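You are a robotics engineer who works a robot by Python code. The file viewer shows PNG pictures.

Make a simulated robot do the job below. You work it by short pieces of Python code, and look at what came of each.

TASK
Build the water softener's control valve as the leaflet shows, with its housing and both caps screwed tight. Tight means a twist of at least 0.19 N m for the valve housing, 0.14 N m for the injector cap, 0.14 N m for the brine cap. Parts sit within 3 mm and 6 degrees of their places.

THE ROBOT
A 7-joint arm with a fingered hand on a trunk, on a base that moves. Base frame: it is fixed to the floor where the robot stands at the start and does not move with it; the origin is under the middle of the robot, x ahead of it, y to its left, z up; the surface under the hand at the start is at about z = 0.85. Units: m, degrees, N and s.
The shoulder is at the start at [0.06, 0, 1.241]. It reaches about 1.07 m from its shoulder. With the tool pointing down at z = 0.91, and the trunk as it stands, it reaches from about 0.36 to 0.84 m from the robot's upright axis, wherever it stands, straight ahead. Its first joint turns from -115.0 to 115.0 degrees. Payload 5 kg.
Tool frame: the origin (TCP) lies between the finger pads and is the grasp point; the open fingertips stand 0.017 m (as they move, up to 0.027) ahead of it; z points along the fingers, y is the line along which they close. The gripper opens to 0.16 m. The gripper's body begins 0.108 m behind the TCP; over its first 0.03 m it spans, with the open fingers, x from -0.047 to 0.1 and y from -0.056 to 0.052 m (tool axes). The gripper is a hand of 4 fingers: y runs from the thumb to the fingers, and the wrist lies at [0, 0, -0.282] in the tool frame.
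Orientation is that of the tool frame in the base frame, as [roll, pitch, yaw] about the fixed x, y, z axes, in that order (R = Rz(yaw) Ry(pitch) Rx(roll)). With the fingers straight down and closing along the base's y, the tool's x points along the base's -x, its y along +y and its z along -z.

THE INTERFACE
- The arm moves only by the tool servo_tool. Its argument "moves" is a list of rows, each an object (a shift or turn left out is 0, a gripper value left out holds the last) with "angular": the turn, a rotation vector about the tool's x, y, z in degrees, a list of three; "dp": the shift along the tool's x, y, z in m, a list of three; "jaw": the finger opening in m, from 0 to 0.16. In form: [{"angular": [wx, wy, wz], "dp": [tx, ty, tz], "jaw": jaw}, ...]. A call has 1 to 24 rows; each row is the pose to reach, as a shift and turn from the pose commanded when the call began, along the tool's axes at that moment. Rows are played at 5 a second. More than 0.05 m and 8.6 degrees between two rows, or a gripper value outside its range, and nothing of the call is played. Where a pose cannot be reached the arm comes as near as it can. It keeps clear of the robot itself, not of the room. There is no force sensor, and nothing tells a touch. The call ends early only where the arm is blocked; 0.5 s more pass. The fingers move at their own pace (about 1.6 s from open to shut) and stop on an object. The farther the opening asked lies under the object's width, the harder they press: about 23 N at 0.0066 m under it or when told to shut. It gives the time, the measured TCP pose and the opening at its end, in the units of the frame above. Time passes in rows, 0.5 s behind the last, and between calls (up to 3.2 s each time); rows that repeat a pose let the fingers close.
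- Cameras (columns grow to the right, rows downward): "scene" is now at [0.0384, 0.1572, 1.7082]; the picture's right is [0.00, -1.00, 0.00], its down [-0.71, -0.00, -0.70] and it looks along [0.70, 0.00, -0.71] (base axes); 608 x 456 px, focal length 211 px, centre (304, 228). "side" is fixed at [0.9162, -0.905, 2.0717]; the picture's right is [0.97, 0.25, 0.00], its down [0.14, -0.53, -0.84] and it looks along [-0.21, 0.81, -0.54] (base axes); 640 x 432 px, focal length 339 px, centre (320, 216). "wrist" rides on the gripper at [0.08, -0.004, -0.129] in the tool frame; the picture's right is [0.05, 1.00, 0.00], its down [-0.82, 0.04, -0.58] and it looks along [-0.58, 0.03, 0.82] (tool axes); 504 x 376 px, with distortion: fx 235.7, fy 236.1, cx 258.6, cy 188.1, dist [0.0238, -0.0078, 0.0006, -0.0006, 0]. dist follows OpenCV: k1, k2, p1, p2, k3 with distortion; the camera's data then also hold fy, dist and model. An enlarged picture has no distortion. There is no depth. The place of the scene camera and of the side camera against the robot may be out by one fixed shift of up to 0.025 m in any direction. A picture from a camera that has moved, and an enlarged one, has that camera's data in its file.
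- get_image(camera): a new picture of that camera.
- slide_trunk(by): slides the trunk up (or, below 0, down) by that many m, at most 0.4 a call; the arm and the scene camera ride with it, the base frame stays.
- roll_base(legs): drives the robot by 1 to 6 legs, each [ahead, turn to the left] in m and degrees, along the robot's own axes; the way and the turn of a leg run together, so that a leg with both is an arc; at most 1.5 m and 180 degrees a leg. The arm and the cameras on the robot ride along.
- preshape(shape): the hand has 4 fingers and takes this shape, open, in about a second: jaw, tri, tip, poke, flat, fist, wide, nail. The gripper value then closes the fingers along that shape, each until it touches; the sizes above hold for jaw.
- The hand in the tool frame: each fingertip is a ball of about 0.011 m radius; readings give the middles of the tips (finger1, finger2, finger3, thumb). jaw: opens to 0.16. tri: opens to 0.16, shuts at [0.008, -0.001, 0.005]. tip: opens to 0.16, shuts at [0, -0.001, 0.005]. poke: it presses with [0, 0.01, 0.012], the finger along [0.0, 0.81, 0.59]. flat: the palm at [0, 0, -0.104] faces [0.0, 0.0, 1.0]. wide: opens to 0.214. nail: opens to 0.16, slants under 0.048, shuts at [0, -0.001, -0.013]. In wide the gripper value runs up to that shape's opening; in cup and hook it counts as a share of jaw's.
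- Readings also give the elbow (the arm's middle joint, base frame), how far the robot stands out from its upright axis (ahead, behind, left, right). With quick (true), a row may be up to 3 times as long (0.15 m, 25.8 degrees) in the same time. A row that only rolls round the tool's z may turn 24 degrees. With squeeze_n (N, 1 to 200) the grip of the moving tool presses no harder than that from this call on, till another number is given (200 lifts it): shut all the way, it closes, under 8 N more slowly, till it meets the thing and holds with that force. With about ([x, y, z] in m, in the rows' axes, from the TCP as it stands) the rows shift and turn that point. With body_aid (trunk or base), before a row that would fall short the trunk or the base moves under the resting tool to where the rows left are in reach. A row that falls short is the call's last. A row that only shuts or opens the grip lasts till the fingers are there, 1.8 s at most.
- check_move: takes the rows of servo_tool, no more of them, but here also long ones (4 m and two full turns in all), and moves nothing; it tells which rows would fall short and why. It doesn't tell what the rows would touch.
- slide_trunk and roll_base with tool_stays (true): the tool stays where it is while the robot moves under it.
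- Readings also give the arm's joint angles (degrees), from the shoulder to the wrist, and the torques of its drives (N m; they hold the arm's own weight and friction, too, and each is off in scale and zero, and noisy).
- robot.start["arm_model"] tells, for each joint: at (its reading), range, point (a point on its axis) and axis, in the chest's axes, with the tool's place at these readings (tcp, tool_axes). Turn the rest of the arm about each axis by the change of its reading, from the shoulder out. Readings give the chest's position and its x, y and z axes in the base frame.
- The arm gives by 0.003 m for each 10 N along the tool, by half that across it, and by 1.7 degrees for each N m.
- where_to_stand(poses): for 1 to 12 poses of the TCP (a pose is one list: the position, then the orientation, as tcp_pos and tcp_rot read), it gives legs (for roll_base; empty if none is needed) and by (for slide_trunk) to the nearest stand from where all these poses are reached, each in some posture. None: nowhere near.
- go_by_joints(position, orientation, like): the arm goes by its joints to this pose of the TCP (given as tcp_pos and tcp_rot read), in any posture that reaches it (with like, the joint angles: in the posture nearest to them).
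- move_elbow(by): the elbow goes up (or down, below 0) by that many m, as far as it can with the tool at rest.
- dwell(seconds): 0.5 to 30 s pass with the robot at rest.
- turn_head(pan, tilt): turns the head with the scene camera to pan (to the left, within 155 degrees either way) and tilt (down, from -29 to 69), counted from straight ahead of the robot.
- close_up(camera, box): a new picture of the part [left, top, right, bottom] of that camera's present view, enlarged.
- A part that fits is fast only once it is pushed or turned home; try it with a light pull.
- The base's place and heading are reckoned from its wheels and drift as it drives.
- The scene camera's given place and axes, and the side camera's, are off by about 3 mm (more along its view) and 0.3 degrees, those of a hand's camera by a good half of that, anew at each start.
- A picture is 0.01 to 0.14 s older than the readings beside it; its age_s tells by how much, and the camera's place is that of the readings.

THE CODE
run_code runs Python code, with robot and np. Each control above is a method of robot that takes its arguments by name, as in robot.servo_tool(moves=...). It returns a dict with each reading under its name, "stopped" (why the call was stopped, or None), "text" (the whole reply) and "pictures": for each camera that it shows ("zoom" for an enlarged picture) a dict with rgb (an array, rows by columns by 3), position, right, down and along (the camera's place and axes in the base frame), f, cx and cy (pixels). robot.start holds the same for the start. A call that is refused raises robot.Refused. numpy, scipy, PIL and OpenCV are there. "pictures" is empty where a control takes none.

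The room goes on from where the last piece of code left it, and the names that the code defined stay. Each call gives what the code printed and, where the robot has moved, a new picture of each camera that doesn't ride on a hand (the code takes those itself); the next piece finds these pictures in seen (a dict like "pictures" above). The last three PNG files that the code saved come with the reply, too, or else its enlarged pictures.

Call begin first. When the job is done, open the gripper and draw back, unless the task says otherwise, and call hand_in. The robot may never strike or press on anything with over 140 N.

Request:
begin()

```text
The code runs in /workdir/runs/start0.
t: 0.0
tcp_pos: [0.4674, 0.2807, 1.1778]
tcp_rot: [180.0, 0.0, 179.9]
finger_gap: 0.16
shape: jaw
fingertips: [[0.0307, 0.0904, 0.0071], [-0.0002, 0.0895, 0.0067], [-0.0296, 0.0898, 0.0077], [-0.0003, -0.092, 0.0035]]
joint angles: [-12.7, 14.6, 25.1, 104.4, -27.4, 73.7, -70.2]
joint torques: [-0.72, -19.99, 3.15, -16.46, 0.03, 0.25, 0.17]
elbow: [0.1859, 0.0452, 1.6079]
trunk travel left (down, up): [-0.85, 0.14]
robot x, y, heading: [0.0015, 0.0004, -0.2]
stands out: [0.526, 0.302, 0.382, 0.345]
chest position: [-0.0004, -0.0012, 1.2412]
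chest axes: [[1.0, 0.0, 0.0], [0.0, 1.0, -0.0001], [0.0, 0.0001, 1.0]]
head pan, tilt: [0.2, 45.6]
at 0 s; pictures: scene, side
```

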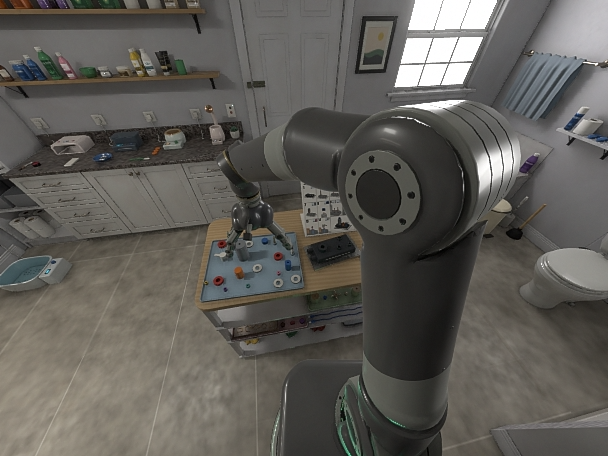

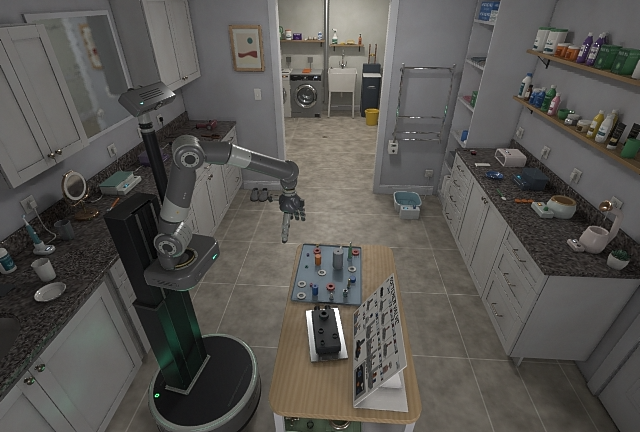

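```python
import time
from PIL import Image
print(robot.start.keys())
print(robot.start['arm_model'])
def save(p,name):
    Image.fromarray(p['rgb']).save(name)
r=robot.close_up(camera='scene',box=[290,170,370,250]); save(r['pictures']['zoom'],'a.png'); print(r['text'])
r=robot.close_up(camera='scene',box=[195,215,315,305]); save(r['pictures']['zoom'],'b.png')
r=robot.get_image(camera='wrist'); save(r['pictures']['wrist'],'c.png'); print(r['text'])
```

```text
dict_keys(['stopped', 'text', 't', 'tcp_pos', 'tcp_rot', 'finger_gap', 'shape', 'fingertips', 'joint angles', 'joint torques', 'elbow', 'trunk travel left (down, up)', 'robot x, y, heading', 'stands out', 'chest position', 'chest axes', 'head pan, tilt', 'pictures', 'arm_model'])
{'at': [-12.71, 14.56, 25.14, 104.37, -27.41, 73.66, -70.23], 'range': [[-112.0, 112.0], [-18.0, 155.0], [-147.0, 147.0], [2.0, 147.0], [-164.0, 164.0], [-164.0, 164.0], [-172.0, 172.0]], 'point': [[0.06, -0.0002, -0.0999], [0.06, -0.0002, 0.0001], [0.0884, 0.0062, 0.1124], [0.1849, 0.0452, 0.3655], [0.2869, 0.1255, 0.3424], [0.4678, 0.2791, 0.2193], [0.4678, 0.2791, 0.1493]], 'axis': [[0.0, 0.0001, -1.0], [-0.2199, 0.9755, 0.0001], [0.2452, 0.0552, 0.9679], [-0.6002, 0.7927, 0.1069], [0.6767, 0.5744, -0.4606], [-0.2929, 0.8153, -0.4995], [0.0001, 0.0009, -1.0]], 'slides': [False, False, False, False, False, False, False], 'tcp': [0.4678, 0.2793, -0.0624], 'tool_axes': [[-1.0, -0.0001, -0.0001], [-0.0001, 1.0, 0.0009], [0.0001, 0.0009, -1.0]]}
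5.70 times; it has an f, cx and cy of its own
taken
at 0 s; pictures: a.png, b.png, c.png
```

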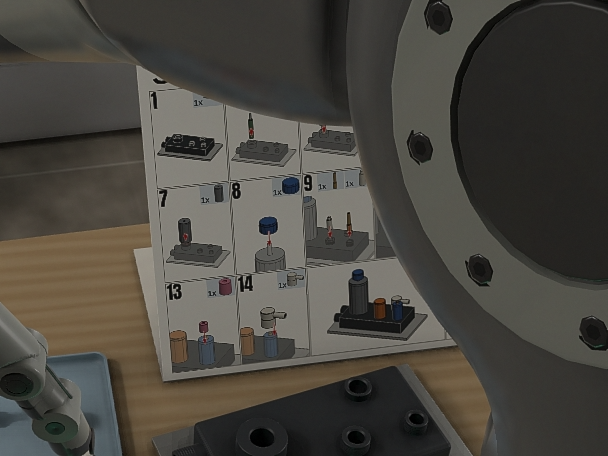

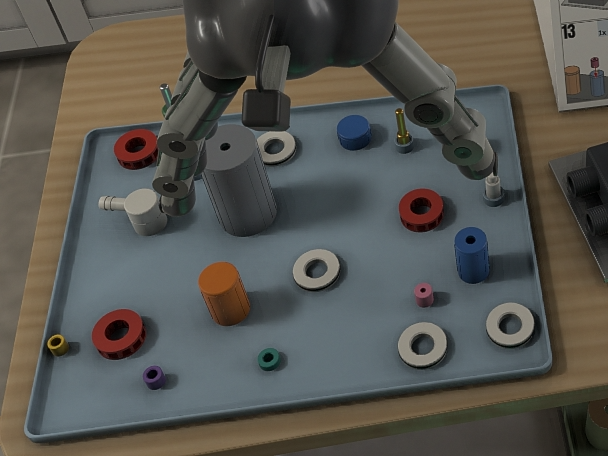

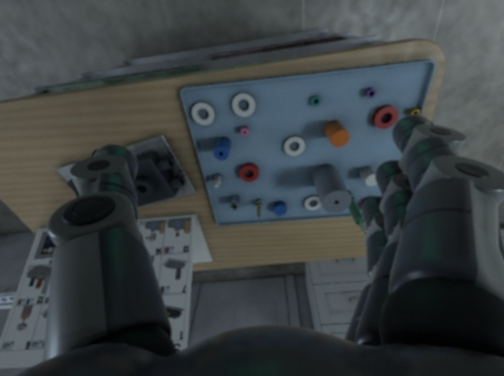

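```python
from scipy.spatial.transform import Rotation as Rot
import cv2
def zoom(cam,box,name):
    r=robot.close_up(camera=cam,box=[int(b) for b in box]); p=r['pictures']['zoom']; save(p,name); return p
zs1=zoom('side',[285,235,385,305],'a.png')
zs2=zoom('side',[285,295,385,365],'b.png')
zs3=zoom('side',[320,270,440,410],'c.png')
print({k:v for k,v in zs1.items() if k!='rgb'}, zs1['rgb'].shape)
print({k:v for k,v in robot.start['pictures']['scene'].items() if k!='rgb'})
print(robot.get_image(camera='wrist')['pictures']['wrist'].keys())
```

```text
{'position': array([ 0.9162, -0.905 ,  2.0717]), 'right': array([0.9684, 0.2496, 0.    ]), 'down': array([ 0.1358, -0.5268, -0.8391]), 'along': array([-0.2094,  0.8125, -0.544 ]), 'f': 2090.5, 'cx': 227.4, 'cy': -117.3, 'age_s': 0.025} (432, 640, 3)
{'position': array([0.0384, 0.1572, 1.7082]), 'right': array([ 3.6e-03, -1.0e+00,  1.0e-04]), 'down': array([-0.7143, -0.0027, -0.6998]), 'along': array([ 0.6998,  0.0024, -0.7143]), 'f': 210.8, 'cx': 304.0, 'cy': 228.0, 'age_s': 0.042}
dict_keys(['position', 'right', 'down', 'along', 'f', 'cx', 'cy', 'fy', 'dist', 'model', 'age_s', 'rgb'])
at 0 s; pictures: a.png, b.png, c.png
```

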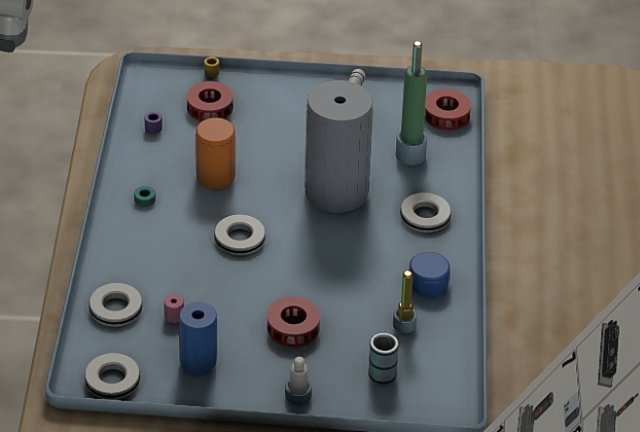

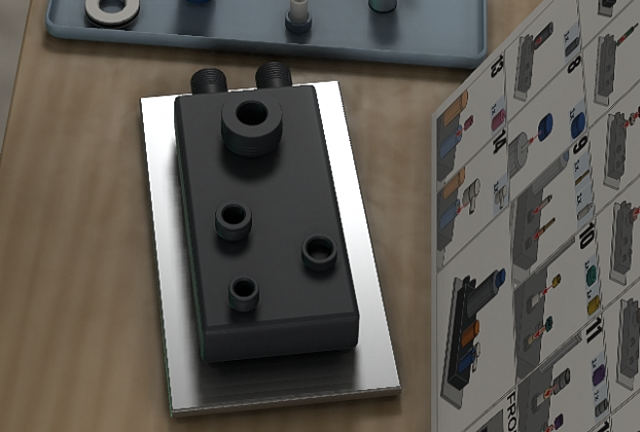

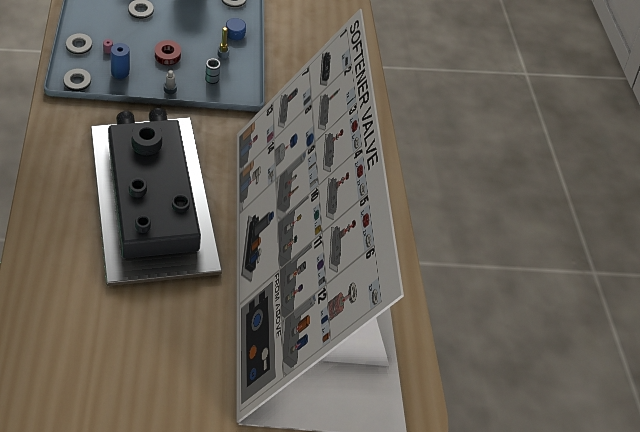

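```python
S={}
def upd(r):
    if 'tcp_pos' in r:
        S['r']=r; S['p']=np.array(r['tcp_pos'],float); S['R']=Rot.from_euler('xyz',r['tcp_rot'],degrees=True).as_matrix()
    return r
upd(robot.start)
def st():
    r=S['r']; print('t',r['t'],'p',r['tcp_pos'],'rot',r['tcp_rot'],'gap',r['finger_gap'],r['shape'],'stopped',r['stopped'])
    print('  q',r['joint angles'],'elbow',r['elbow'],'base',r['robot x, y, heading'])
def rpy(R): return Rot.from_matrix(R).as_euler('xyz',degrees=True)
def Rz(a): return Rot.from_euler('z',a,degrees=True).as_matrix()
def Ry(a): return Rot.from_euler('y',a,degrees=True).as_matrix()
def Rx(a): return Rot.from_euler('x',a,degrees=True).as_matrix()
RD=np.array([[-1,0,0],[0,1,0],[0,0,-1.]])
def rows_to(p,R,p0,R0,step=0.04,astep=8,jaw=None,nmin=1):
    dp=R0.T@(np.array(p)-p0); w=Rot.from_matrix(R0.T@R).as_rotvec(degrees=True)
    n=max(nmin,int(np.ceil(max(np.linalg.norm(dp)/step,np.linalg.norm(w)/astep))))
    rows=[]
    for i in range(1,n+1):
        d={'dp':(dp*i/n).tolist(),'angular':(w*i/n).tolist()}
        if jaw is not None: d['jaw']=jaw
        rows.append(d)
    return rows
r=upd(robot.move_elbow(by=-0.25)); print(r['text'])
```

```text
t: 4.0
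tcp_pos: [0.4672, 0.2809, 1.1778]
tcp_rot: [179.9, 0.0, 179.9]
finger_gap: 0.16
shape: jaw
fingertips: [[0.0301, 0.0899, 0.0069], [-0.0004, 0.0898, 0.0063], [-0.0307, 0.09, 0.0056], [-0.0003, -0.092, 0.0035]]
joint angles: [21.3, 74.1, 108.3, 104.3, -116.0, 129.1, -48.6]
joint torques: [-1.42, -23.39, 11.14, -5.71, 0.15, 0.14, 0.24]
elbow: [0.4178, -0.097, 1.3567]
trunk travel left (down, up): [-0.85, 0.14]
robot x, y, heading: [0.0015, 0.0004, -0.2]
stands out: [0.534, 0.302, 0.382, 0.345]
chest position: [-0.0002, 0.0011, 1.2399]
chest axes: [[1.0, 0.0, 0.0001], [0.0, 1.0, -0.0001], [-0.0001, 0.0001, 1.0]]
head pan, tilt: [0.2, 45.6]
at 4 s; pictures: scene, side
```

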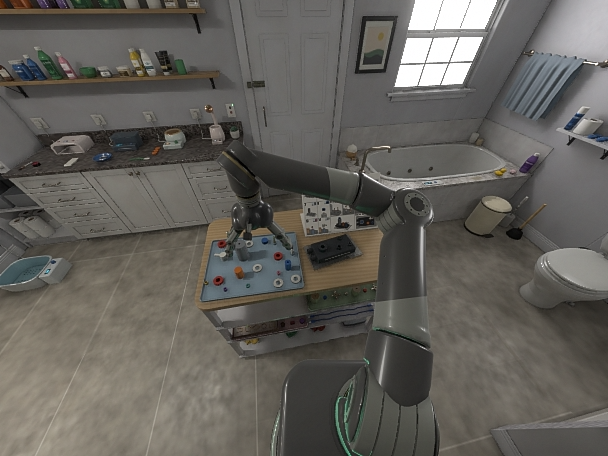

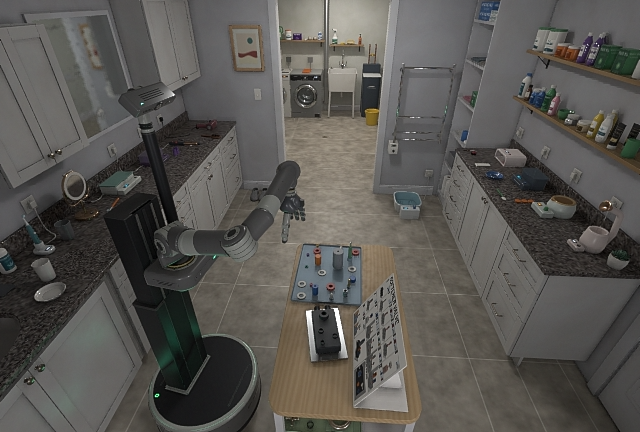

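```python
def ray(p,u,v):
    if 'dist' in p and p.get('dist') is not None and np.any(np.array(p['dist'])!=0):
        K=np.array([[p['f'],0,p['cx']],[0,p.get('fy',p['f']),p['cy']],[0,0,1]])
        x,y=cv2.undistortPoints(np.array([[[u,v]]],float),K,np.array(p['dist'],float))[0,0]
    else:
        x=(u-p['cx'])/p['f']; y=(v-p['cy'])/p.get('fy',p['f'])
    d=p['right']*x+p['down']*y+p['along']
    return np.array(p['position']),d/np.linalg.norm(d)
def onz(p,u,v,z):
    o,d=ray(p,u,v); return o+d*(z-o[2])/d[2]
def proj(p,X):
    d=np.array(X)-p['position']; z=d@p['along']; x=d@p['right']/z; y=d@p['down']/z
    if 'dist' in p and p.get('dist') is not None:
        k1,k2,p1,p2,k3=p['dist']; r2=x*x+y*y; g=1+k1*r2+k2*r2*r2+k3*r2**3
        x,y=x*g+2*p1*x*y+p2*(r2+2*x*x), y*g+p1*(r2+2*y*y)+2*p2*x*y
    return np.stack([p['cx']+p['f']*x,p['cy']+p.get('fy',p['f'])*y],-1)
def tri(obs):
    A=np.zeros((3,3));b=np.zeros(3)
    for p,u,v in obs:
        o,d=ray(p,u,v); M=np.eye(3)-np.outer(d,d); A+=M; b+=M@o
    X=np.linalg.solve(A,b)
    return X,[np.round(proj(p,X)-[u,v],1) for p,u,v in obs]
np.set_printoptions(precision=4,suppress=True,linewidth=160)
sd=seen['side']; sc=seen['scene']
for n,u,v in [('leaf1',353,312),('leaf2',353,408),('leafback',408,411),('plateFL',305,307),('plateNL',310,361),('plateNR',348,359),('tray',292,302),('tray',361,305),('tray',360,247),('tray',303,245),('table',274,412),('table',420,418),('table',392,246),('table',298,243)]:
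    print(n,onz(sd,u,v,0.85))
r=upd(robot.move_elbow(by=0.25)); st()
```

```text
leaf1 [0.7966 0.1693 0.85  ]
leaf2 [ 0.8706 -0.2602  0.85  ]
leafback [ 1.0594 -0.2222  0.85  ]
plateFL [0.5736 0.1428 0.85  ]
plateNL [ 0.6729 -0.121   0.85  ]
plateNR [ 0.8183 -0.0744  0.85  ]
tray [0.5047 0.157  0.85  ]
tray [0.8259 0.2205 0.85  ]
tray [0.7536 0.6571 0.85  ]
tray [0.4274 0.5925 0.85  ]
table [ 0.6049 -0.3428  0.85  ]
table [ 1.1004 -0.2359  0.85  ]
table [0.933 0.713 0.85 ]
table [0.3933 0.6035 0.85  ]
t 7.3 p [0.4683, 0.2798, 1.1783] rot [179.9, 0.0, 179.9] gap 0.16 jaw stopped None
  q [-2.1, 16.4, 37.9, 104.3, -31.8, 74.3, -66.8] elbow [0.1971, 0.0289, 1.6055] base [0.0015, 0.0004, -0.2]
at 7 s; pictures: scene, side
```

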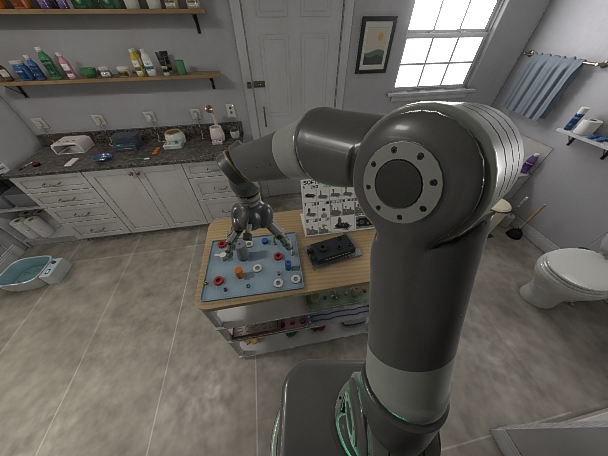

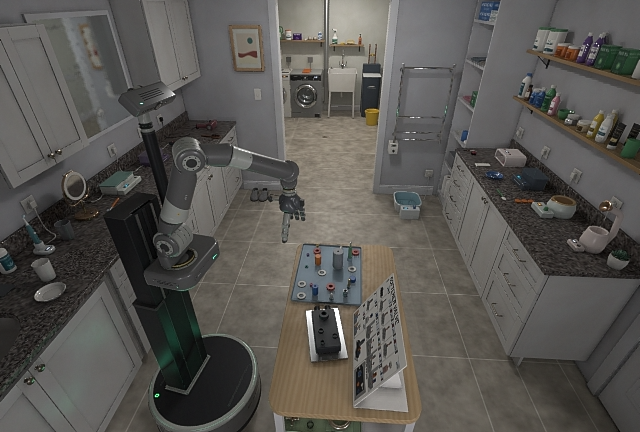

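```python
def servo(rows,**kw):
    r=upd(robot.servo_tool(moves=rows,**kw))
    if r['stopped']: print('STOPPED:',r['stopped'])
    return r
def goto(p,R=None,step=0.04,astep=8,jaw=None,check=True,nmin=1,**kw):
    if R is None: R=S['R']
    p=np.array(p,float)
    for it in range(8):
        rows=rows_to(p,R,S['p'],S['R'],step,astep,jaw,nmin)
        last=len(rows)<=24
        r=servo(rows[:24],**kw)
        if r['stopped'] or last: break
    return r
def chk(p,R):
    rows=rows_to(p,R,S['p'],S['R'],0.1,20)
    print(robot.check_move(moves=rows[:24])['text'])
Rl=Rz(10)@Ry(-20)@RD
print(Rl)
chk([0.62,-0.09,1.16],Rl)
r=goto([0.62,-0.09,1.16],Rl); st()
w=robot.get_image(camera='wrist')['pictures']['wrist']; save(w,'a.png')
```

```text
[[-0.9254 -0.1736  0.3368]
 [-0.1632  0.9848  0.0594]
 [-0.342   0.     -0.9397]]
every row is in reach
fingertips at the last pose, as now bent (base frame): [[0.579, -0.006, 1.145], [0.606, -0.001, 1.155], [0.634, 0.004, 1.165], [0.638, -0.18, 1.157]]
t 10.0 p [0.6203, -0.0887, 1.1601] rot [180.0, 20.1, -169.7] gap 0.16 jaw stopped None
  q [35.2, 14.5, 25.4, 110.2, -9.5, 44.2, -124.7] elbow [0.177, -0.0598, 1.6056] base [0.0015, 0.0004, -0.2]
at 10 s; pictures: scene, side, a.png
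```

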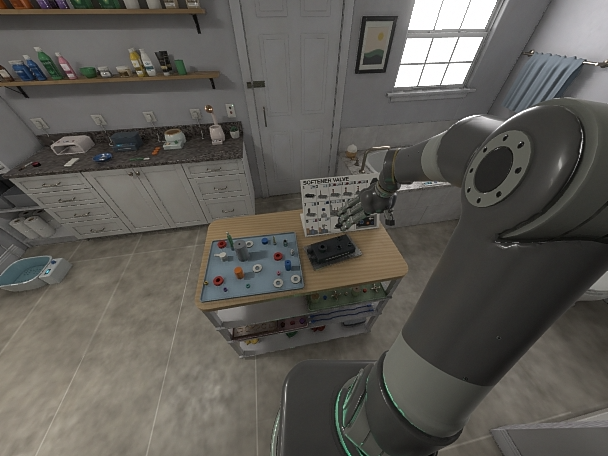

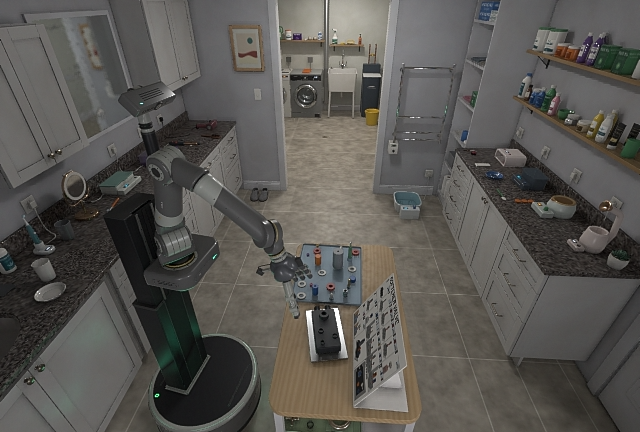

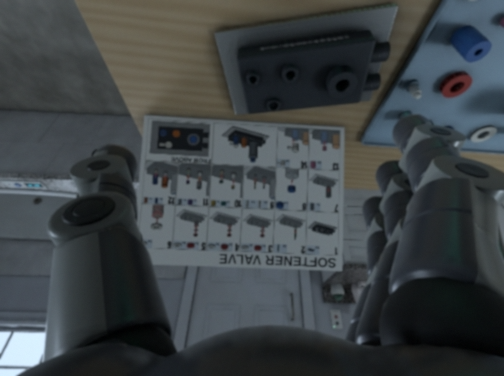

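```python
def zr(cam,box,name,rot=True,scale=2,gain=1.0):
    p=robot.close_up(camera=cam,box=[int(b) for b in box])['pictures']['zoom']
    im=p['rgb']
    if rot: im=im[::-1,::-1]
    im=np.clip(im.astype(float)*gain,0,255).astype(np.uint8)
    Image.fromarray(im).resize((im.shape[1]*scale,im.shape[0]*scale),Image.LANCZOS).save(name); return p
zr('wrist',[265,200,349,263],'a.png',gain=1.5)
zr('wrist',[200,200,284,263],'b.png',gain=1.5)
zr('wrist',[135,197,219,260],'c.png',gain=1.5)
```

```text
at 10 s; pictures: a.png, b.png, c.png
```

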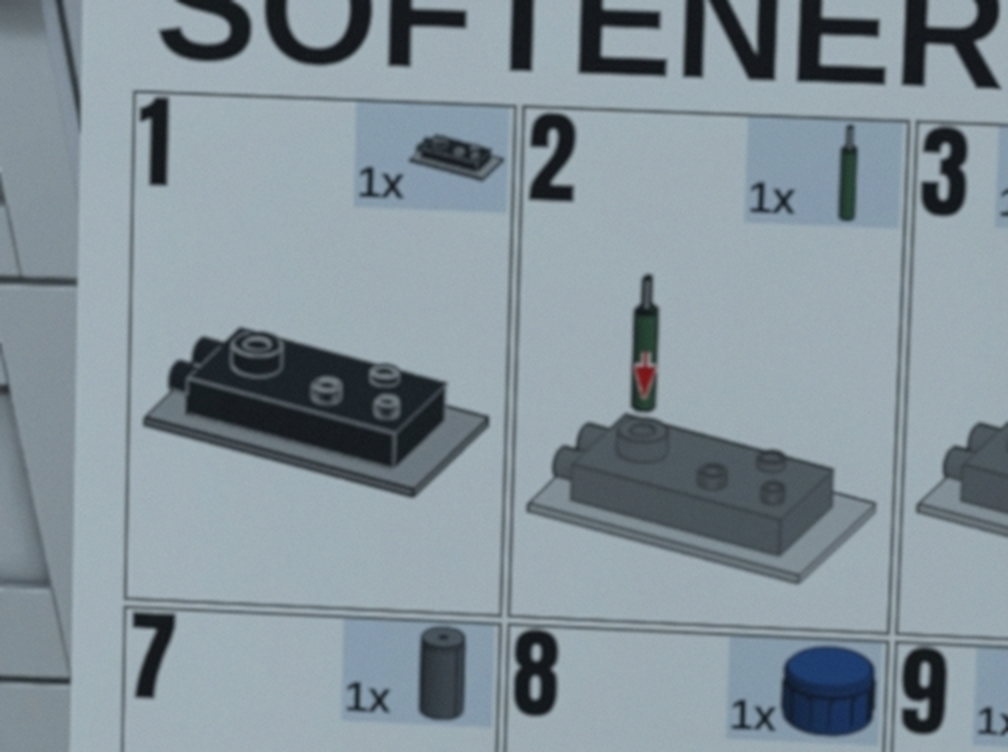

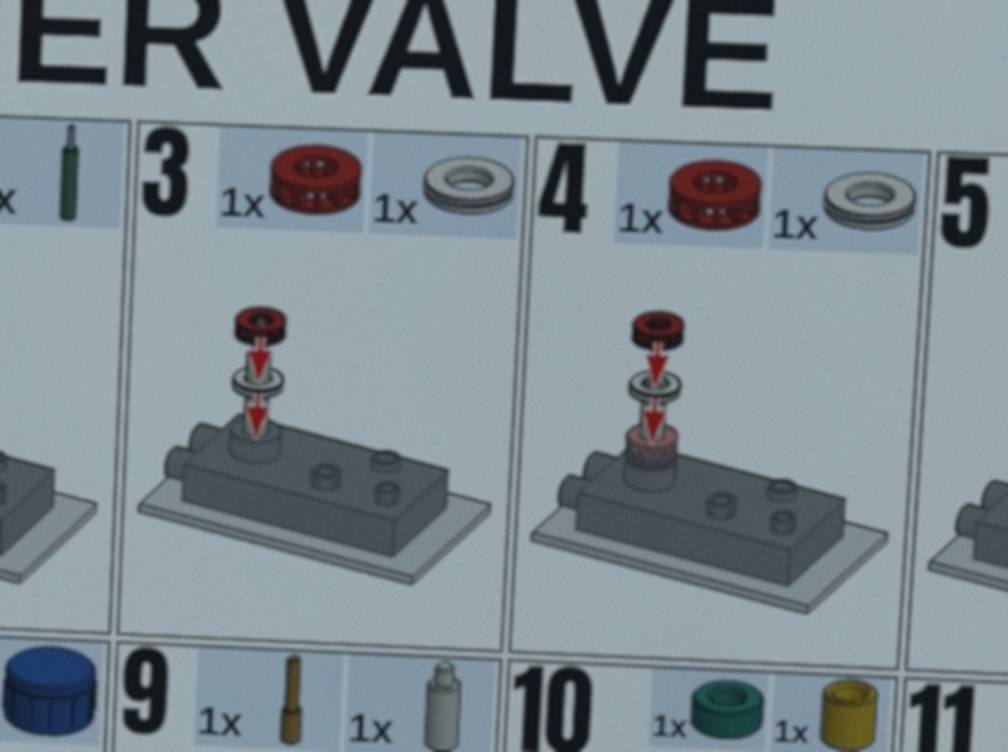

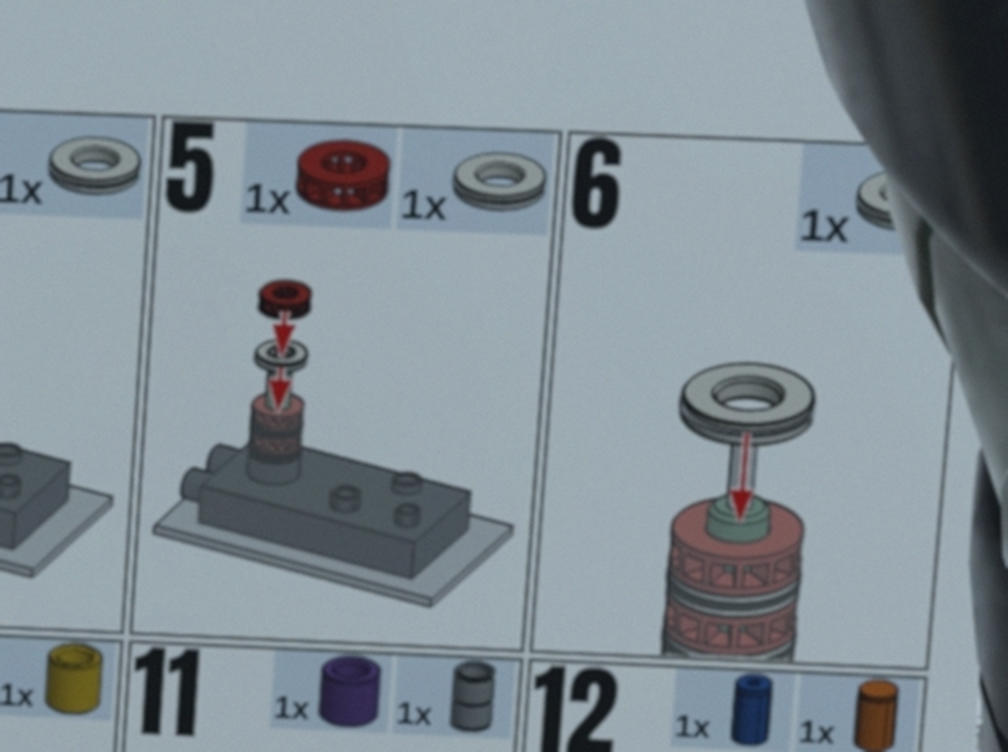

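```python
zr('wrist',[265,155,349,218],'a.png',gain=1.5)
zr('wrist',[200,153,284,216],'b.png',gain=1.5)
zr('wrist',[135,150,219,213],'c.png',gain=1.5)
```

```text
at 10 s; pictures: a.png, b.png, c.png
```

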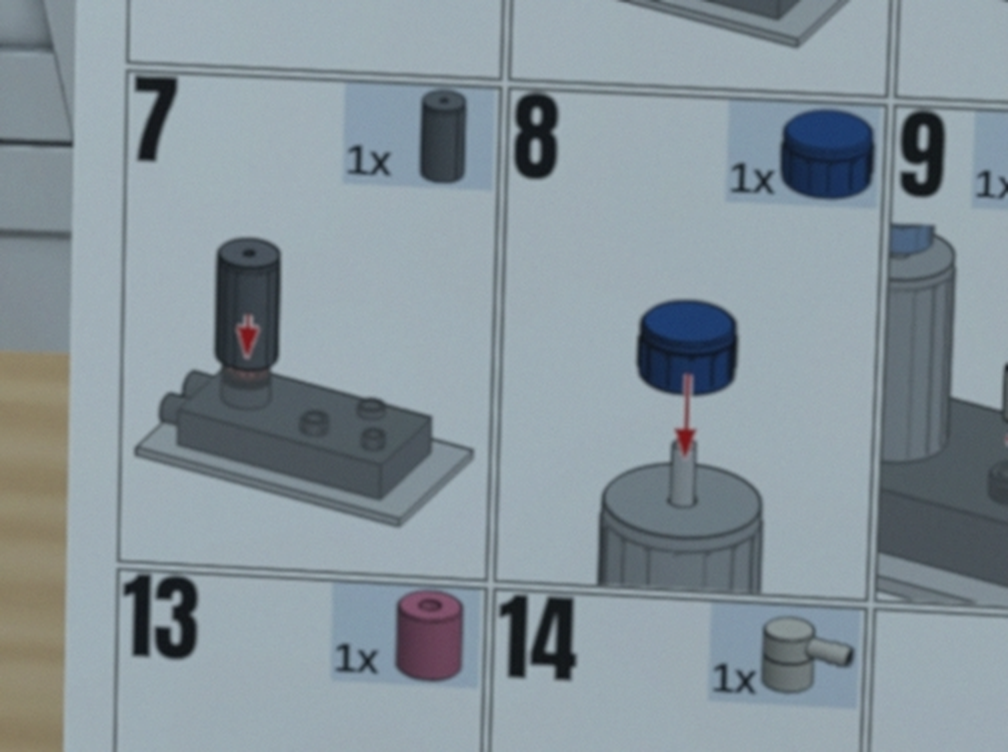

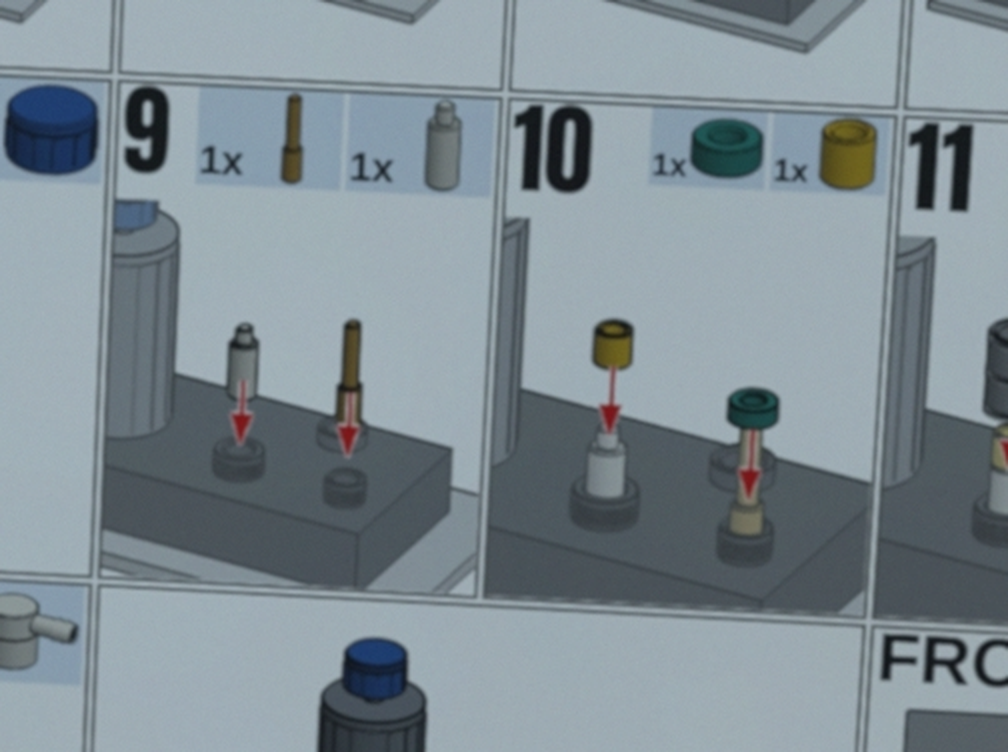

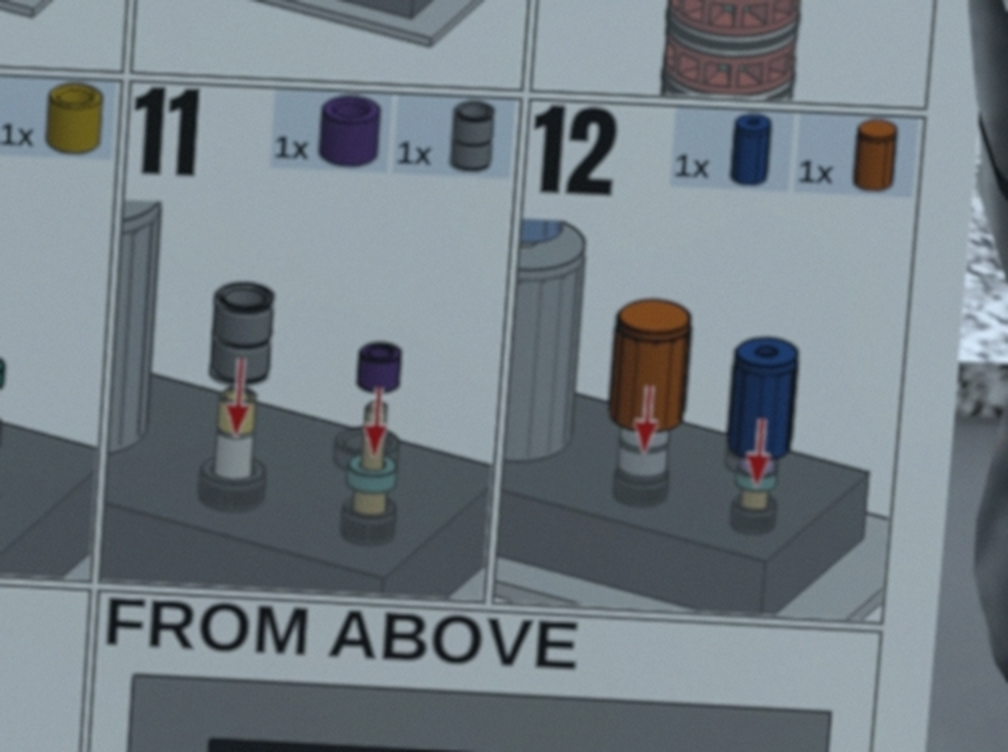

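```python
zr('wrist',[265,115,349,178],'a.png',gain=1.5)
zr('wrist',[200,112,284,175],'b.png',gain=1.5)
zr('wrist',[135,110,219,173],'c.png',gain=1.5)
```

```text
at 10 s; pictures: a.png, b.png, c.png
```

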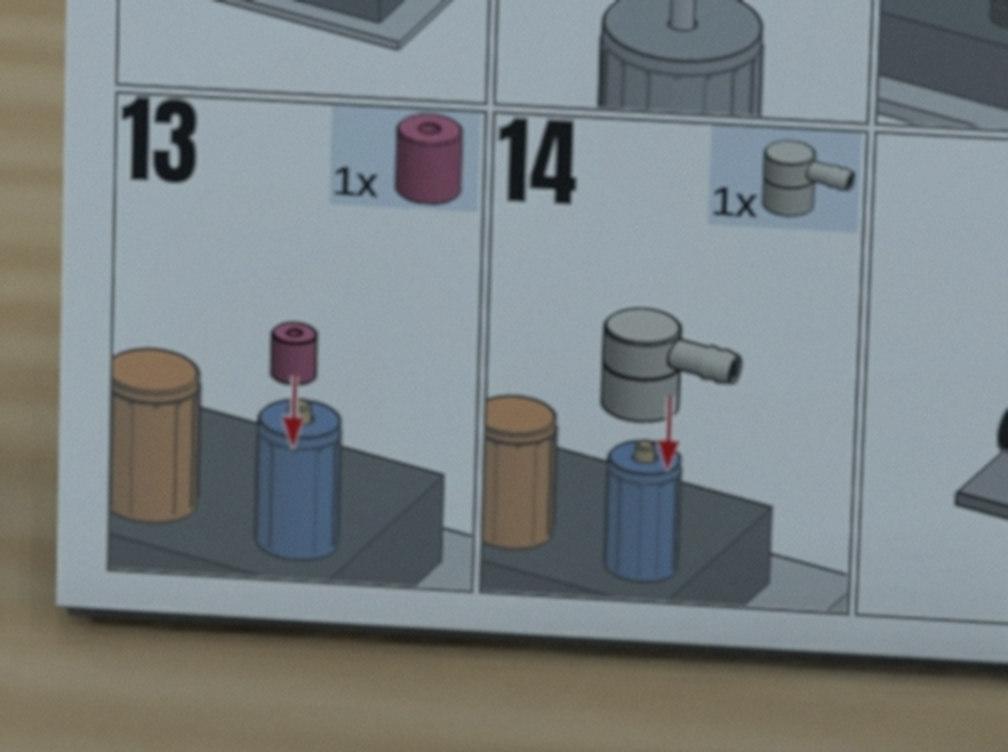

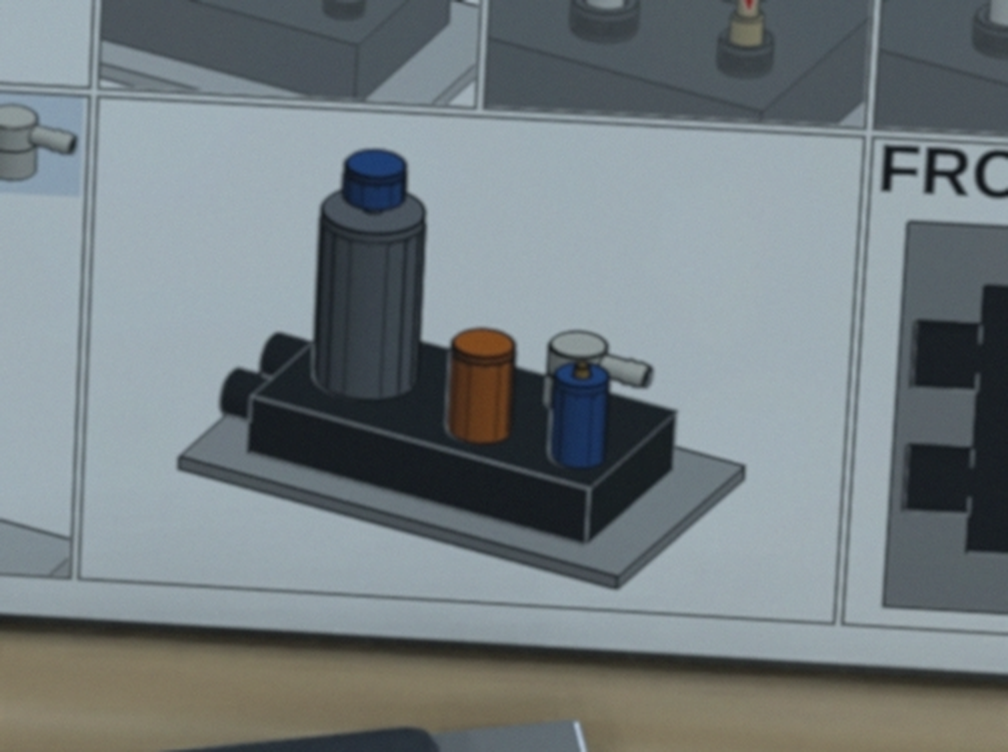

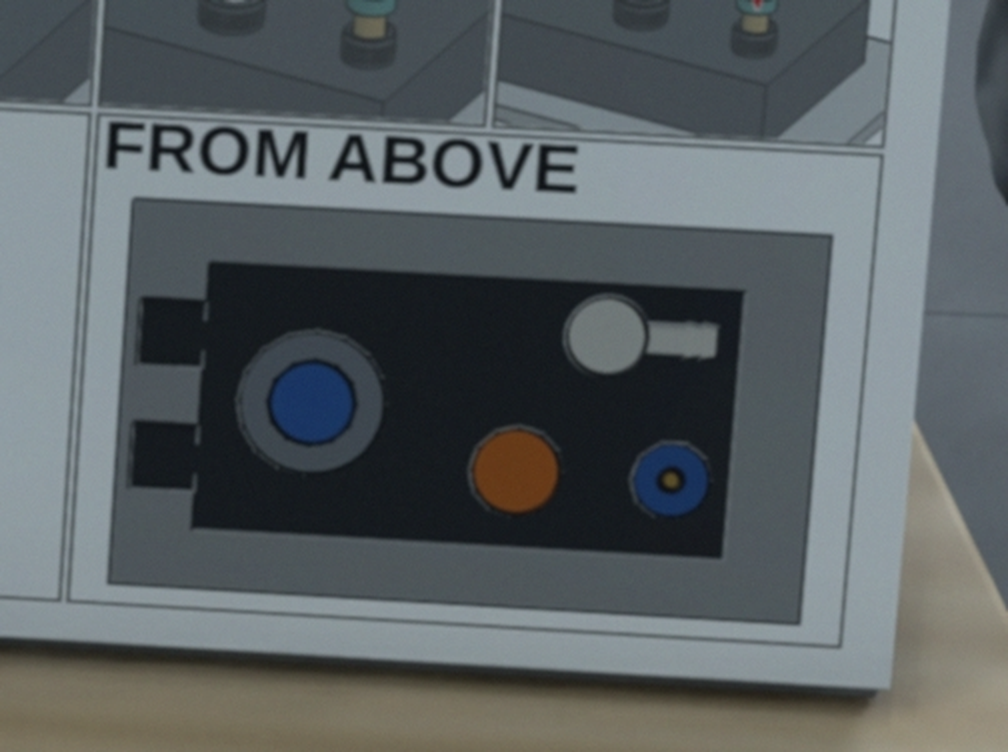

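```python
r=goto([0.55,0.0,1.15],Rz(0)@RD); st()
def hold(n=1,jaw=None,**kw):
    rows=[({'jaw':jaw} if jaw is not None else {'dp':[0,0,0]}) for _ in range(n)]
    return servo(rows,**kw)
def wimg(): return robot.get_image(camera='wrist')['pictures']['wrist']
def mosaic(ims,name,cols=3,scale=1):
    h=max(i.shape[0] for i in ims); w=max(i.shape[1] for i in ims)
    rows=(len(ims)+cols-1)//cols
    M=np.zeros((rows*h,cols*w,3),np.uint8)
    for k,i in enumerate(ims): M[(k//cols)*h:(k//cols)*h+i.shape[0],(k%cols)*w:(k%cols)*w+i.shape[1]]=i
    if scale!=1: M=cv2.resize(M,None,fx=scale,fy=scale,interpolation=cv2.INTER_CUBIC if scale>1 else cv2.INTER_AREA)
    Image.fromarray(M).save(name)
def gam(im,g=0.7): return (255*(im/255.)**g).astype(np.uint8)
def zat(cam,X,half=None):
    p0=robot.get_image(camera=cam)['pictures'][cam]
    u,v=proj(p0,X); H,W=p0['rgb'].shape[:2]
    hw=half or W/12; hh=hw*H/W
    u=min(max(u,hw),W-hw); v=min(max(v,hh),H-hh)
    return robot.close_up(camera=cam,box=[int(round(u-hw)),int(round(v-hh)),int(round(u-hw))+int(round(2*hw)),int(round(v-hh))+int(round(2*hh))])['pictures']['zoom']
ims=[];ims2=[]
for sh in ['tri','tip','nail']:
    r=upd(robot.preshape(shape=sh)); print(sh,r['fingertips'],r['finger_gap'])
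    for j in [0.04,0.015]:
        r=hold(2,jaw=j); print(j,r['finger_gap'],r['fingertips'])
        ims.append(gam(wimg()['rgb'])); ims2.append(gam(zat('scene',S['p']+[0,0,0.04],40)['rgb']))
mosaic(ims,'a.png',2); mosaic(ims2,'b.png',2)
```

```text
t 11.0 p [0.5506, -0.0013, 1.1502] rot [-179.7, 0.0, 179.6] gap 0.16 jaw stopped None
  q [20.1, 15.7, 23.3, 107.4, -26.5, 68.7, -102.1] elbow [0.1953, -0.0325, 1.6031] base [0.0015, 0.0004, -0.2]
tri [[0.0301, 0.0899, 0.0069], [-0.0004, 0.0898, 0.0063], [-0.0303, 0.1206, -0.0111], [0.0008, -0.093, 0.0043]] 0.16
0.04 0.0396 [[0.0301, 0.0304, 0.0056], [0.0001, 0.0299, 0.0065], [-0.0302, 0.1242, -0.0134], [0.0011, -0.0327, 0.004]]
0.015 0.0139 [[0.0297, 0.0176, 0.0054], [0.0003, 0.0176, 0.0059], [-0.0306, 0.1251, -0.0148], [-0.0008, -0.02, 0.0037]]
tip [[0.03, 0.1133, -0.0056], [0.0005, 0.0882, 0.007], [-0.0306, 0.1251, -0.0148], [0.0, -0.0873, 0.0066]] 0.1596
0.04 0.0381 [[0.0298, 0.1244, -0.0146], [0.0009, 0.0299, 0.0055], [-0.0309, 0.1232, -0.0148], [-0.0001, -0.0317, 0.0041]]
0.015 0.0139 [[0.0307, 0.1208, -0.0112], [-0.0004, 0.0102, 0.0041], [-0.0303, 0.1189, -0.0098], [-0.0002, -0.0175, 0.0032]]
nail [[0.0303, 0.1259, -0.0148], [-0.0003, 0.0888, 0.0073], [-0.0298, 0.1225, -0.012], [-0.0002, -0.0888, 0.0062]] 0.1599
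0.04 0.0383 [[0.0295, 0.1234, -0.0129], [0.0001, 0.0296, -0.0125], [-0.0301, 0.1224, -0.0136], [-0.0007, -0.0317, -0.0146]]
0.015 0.013 [[0.0305, 0.124, -0.0136], [0.0, 0.016, -0.0133], [-0.0301, 0.1224, -0.0136], [0.0004, -0.0197, -0.0136]]
at 28 s; pictures: scene, side, a.png, b.png
```

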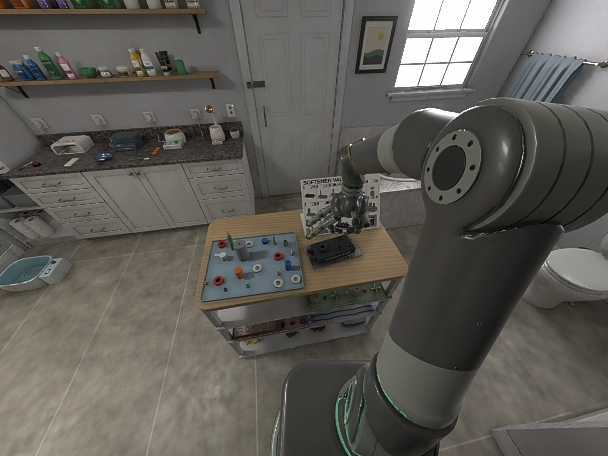

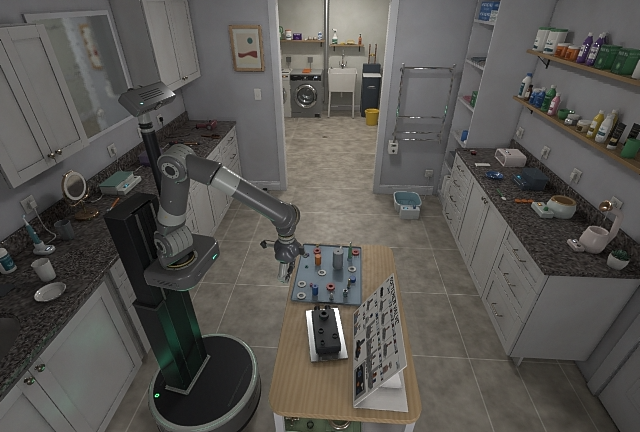

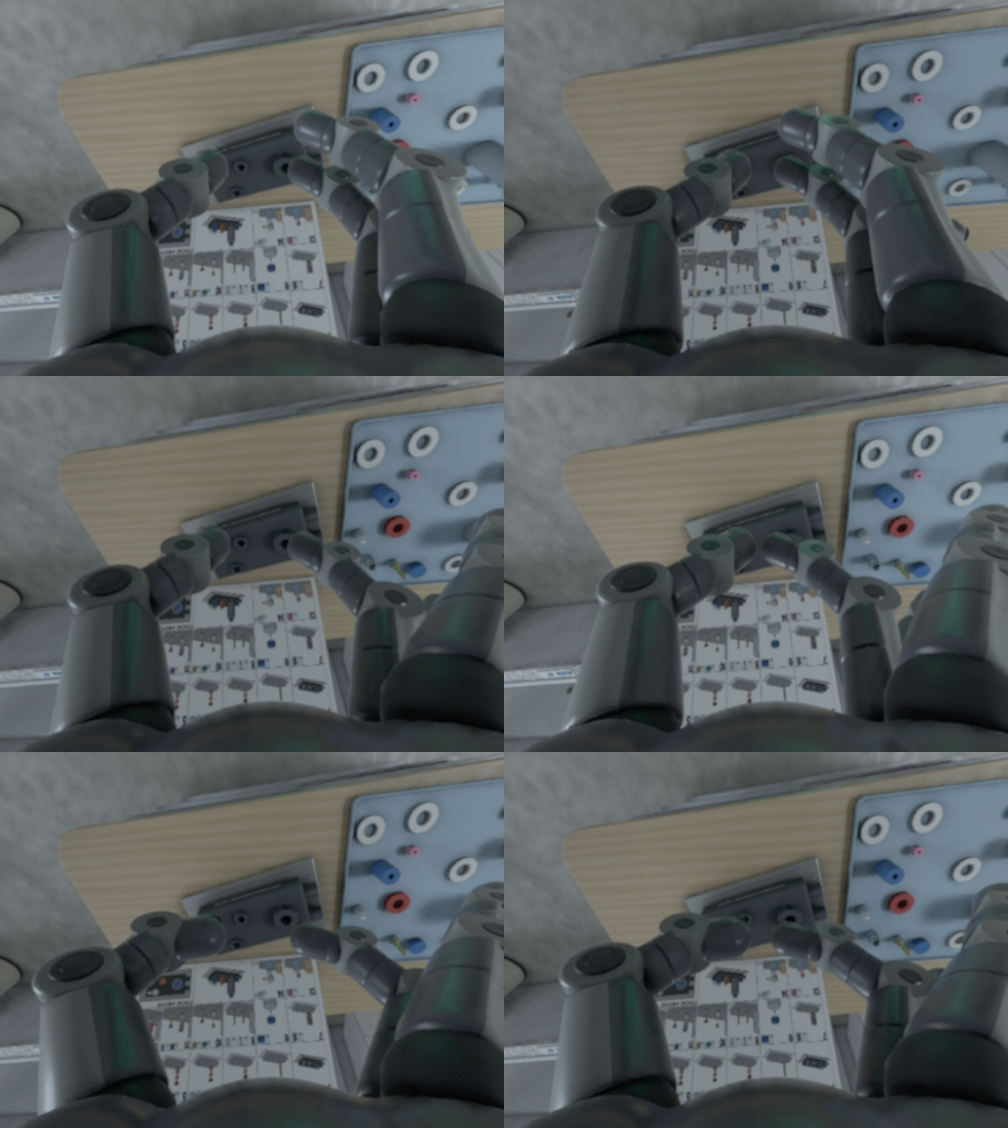

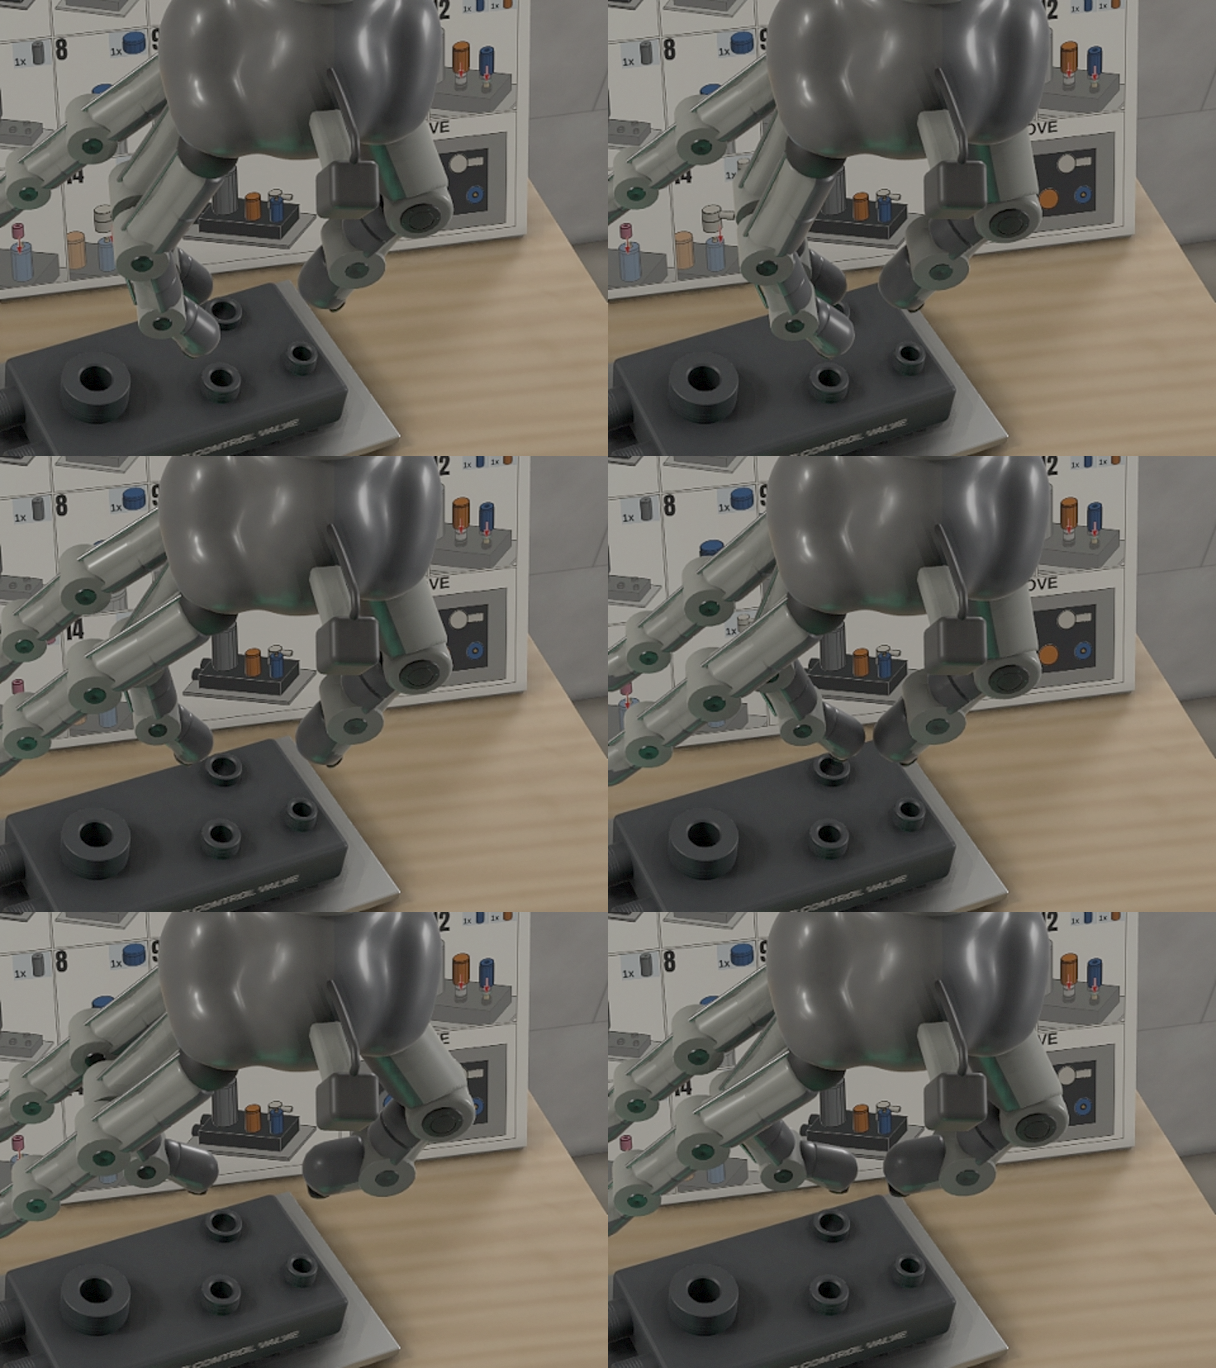

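```python
Rv=Ry(28)@RD
print(Rv)
chk([0.42,0.157,1.36],Rv)
r=goto([0.42,0.157,1.36],Rv); st()
ims=[]
for sh in ['nail','tip']:
    if S['r']['shape']!=sh: r=upd(robot.preshape(shape=sh))
    for j in [0.045,0.014]:
        r=hold(4,jaw=j); print(j,r['finger_gap'],r['fingertips'])
        p=zat('scene',S['p']-0.01*S['R'][:,2],40); im=gam(p['rgb']).copy()
        for zz in [-0.02,-0.01,0,0.01,0.02]:
            u,v=proj(p,S['p']+S['R']@[0,0,zz]); cv2.circle(im,(int(u),int(v)),2,(255,0,0),-1)
        ims.append(im)
mosaic(ims,'a.png',2)
```

```text
[[-0.8829  0.     -0.4695]
 [ 0.      1.      0.    ]
 [ 0.4695  0.     -0.8829]]
every row is in reach
fingertips at the last pose, as now bent (base frame): [[0.398, 0.279, 1.388], [0.424, 0.172, 1.372], [0.451, 0.279, 1.359], [0.425, 0.136, 1.373]]
t 29.7 p [0.418, 0.156, 1.3602] rot [-180.0, -27.3, -179.8] gap 0.0134 nail stopped None
  q [7.7, 13.1, 31.1, 84.3, -50.7, 141.2, -120.4] elbow [0.1835, 0.0022, 1.61] base [0.0015, 0.0004, -0.2]
0.045 0.0427 [[0.0299, 0.1251, -0.0142], [0.0004, 0.0338, -0.0118], [-0.0305, 0.1245, -0.0157], [-0.0002, -0.035, -0.0135]]
0.014 0.0134 [[0.0302, 0.122, -0.0117], [0.0006, 0.0167, -0.0113], [-0.0303, 0.1246, -0.0155], [0.0006, -0.0202, -0.0145]]
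0.045 0.0438 [[0.0294, 0.1252, -0.0142], [0.0004, 0.0329, 0.0068], [-0.0308, 0.1213, -0.0111], [-0.0001, -0.0354, 0.0038]]
0.014 0.0147 [[0.0294, 0.1252, -0.0142], [0.0002, 0.0164, 0.0058], [-0.0303, 0.1231, -0.0134], [-0.0002, -0.0201, 0.0047]]
at 39 s; pictures: scene, side, a.png
```

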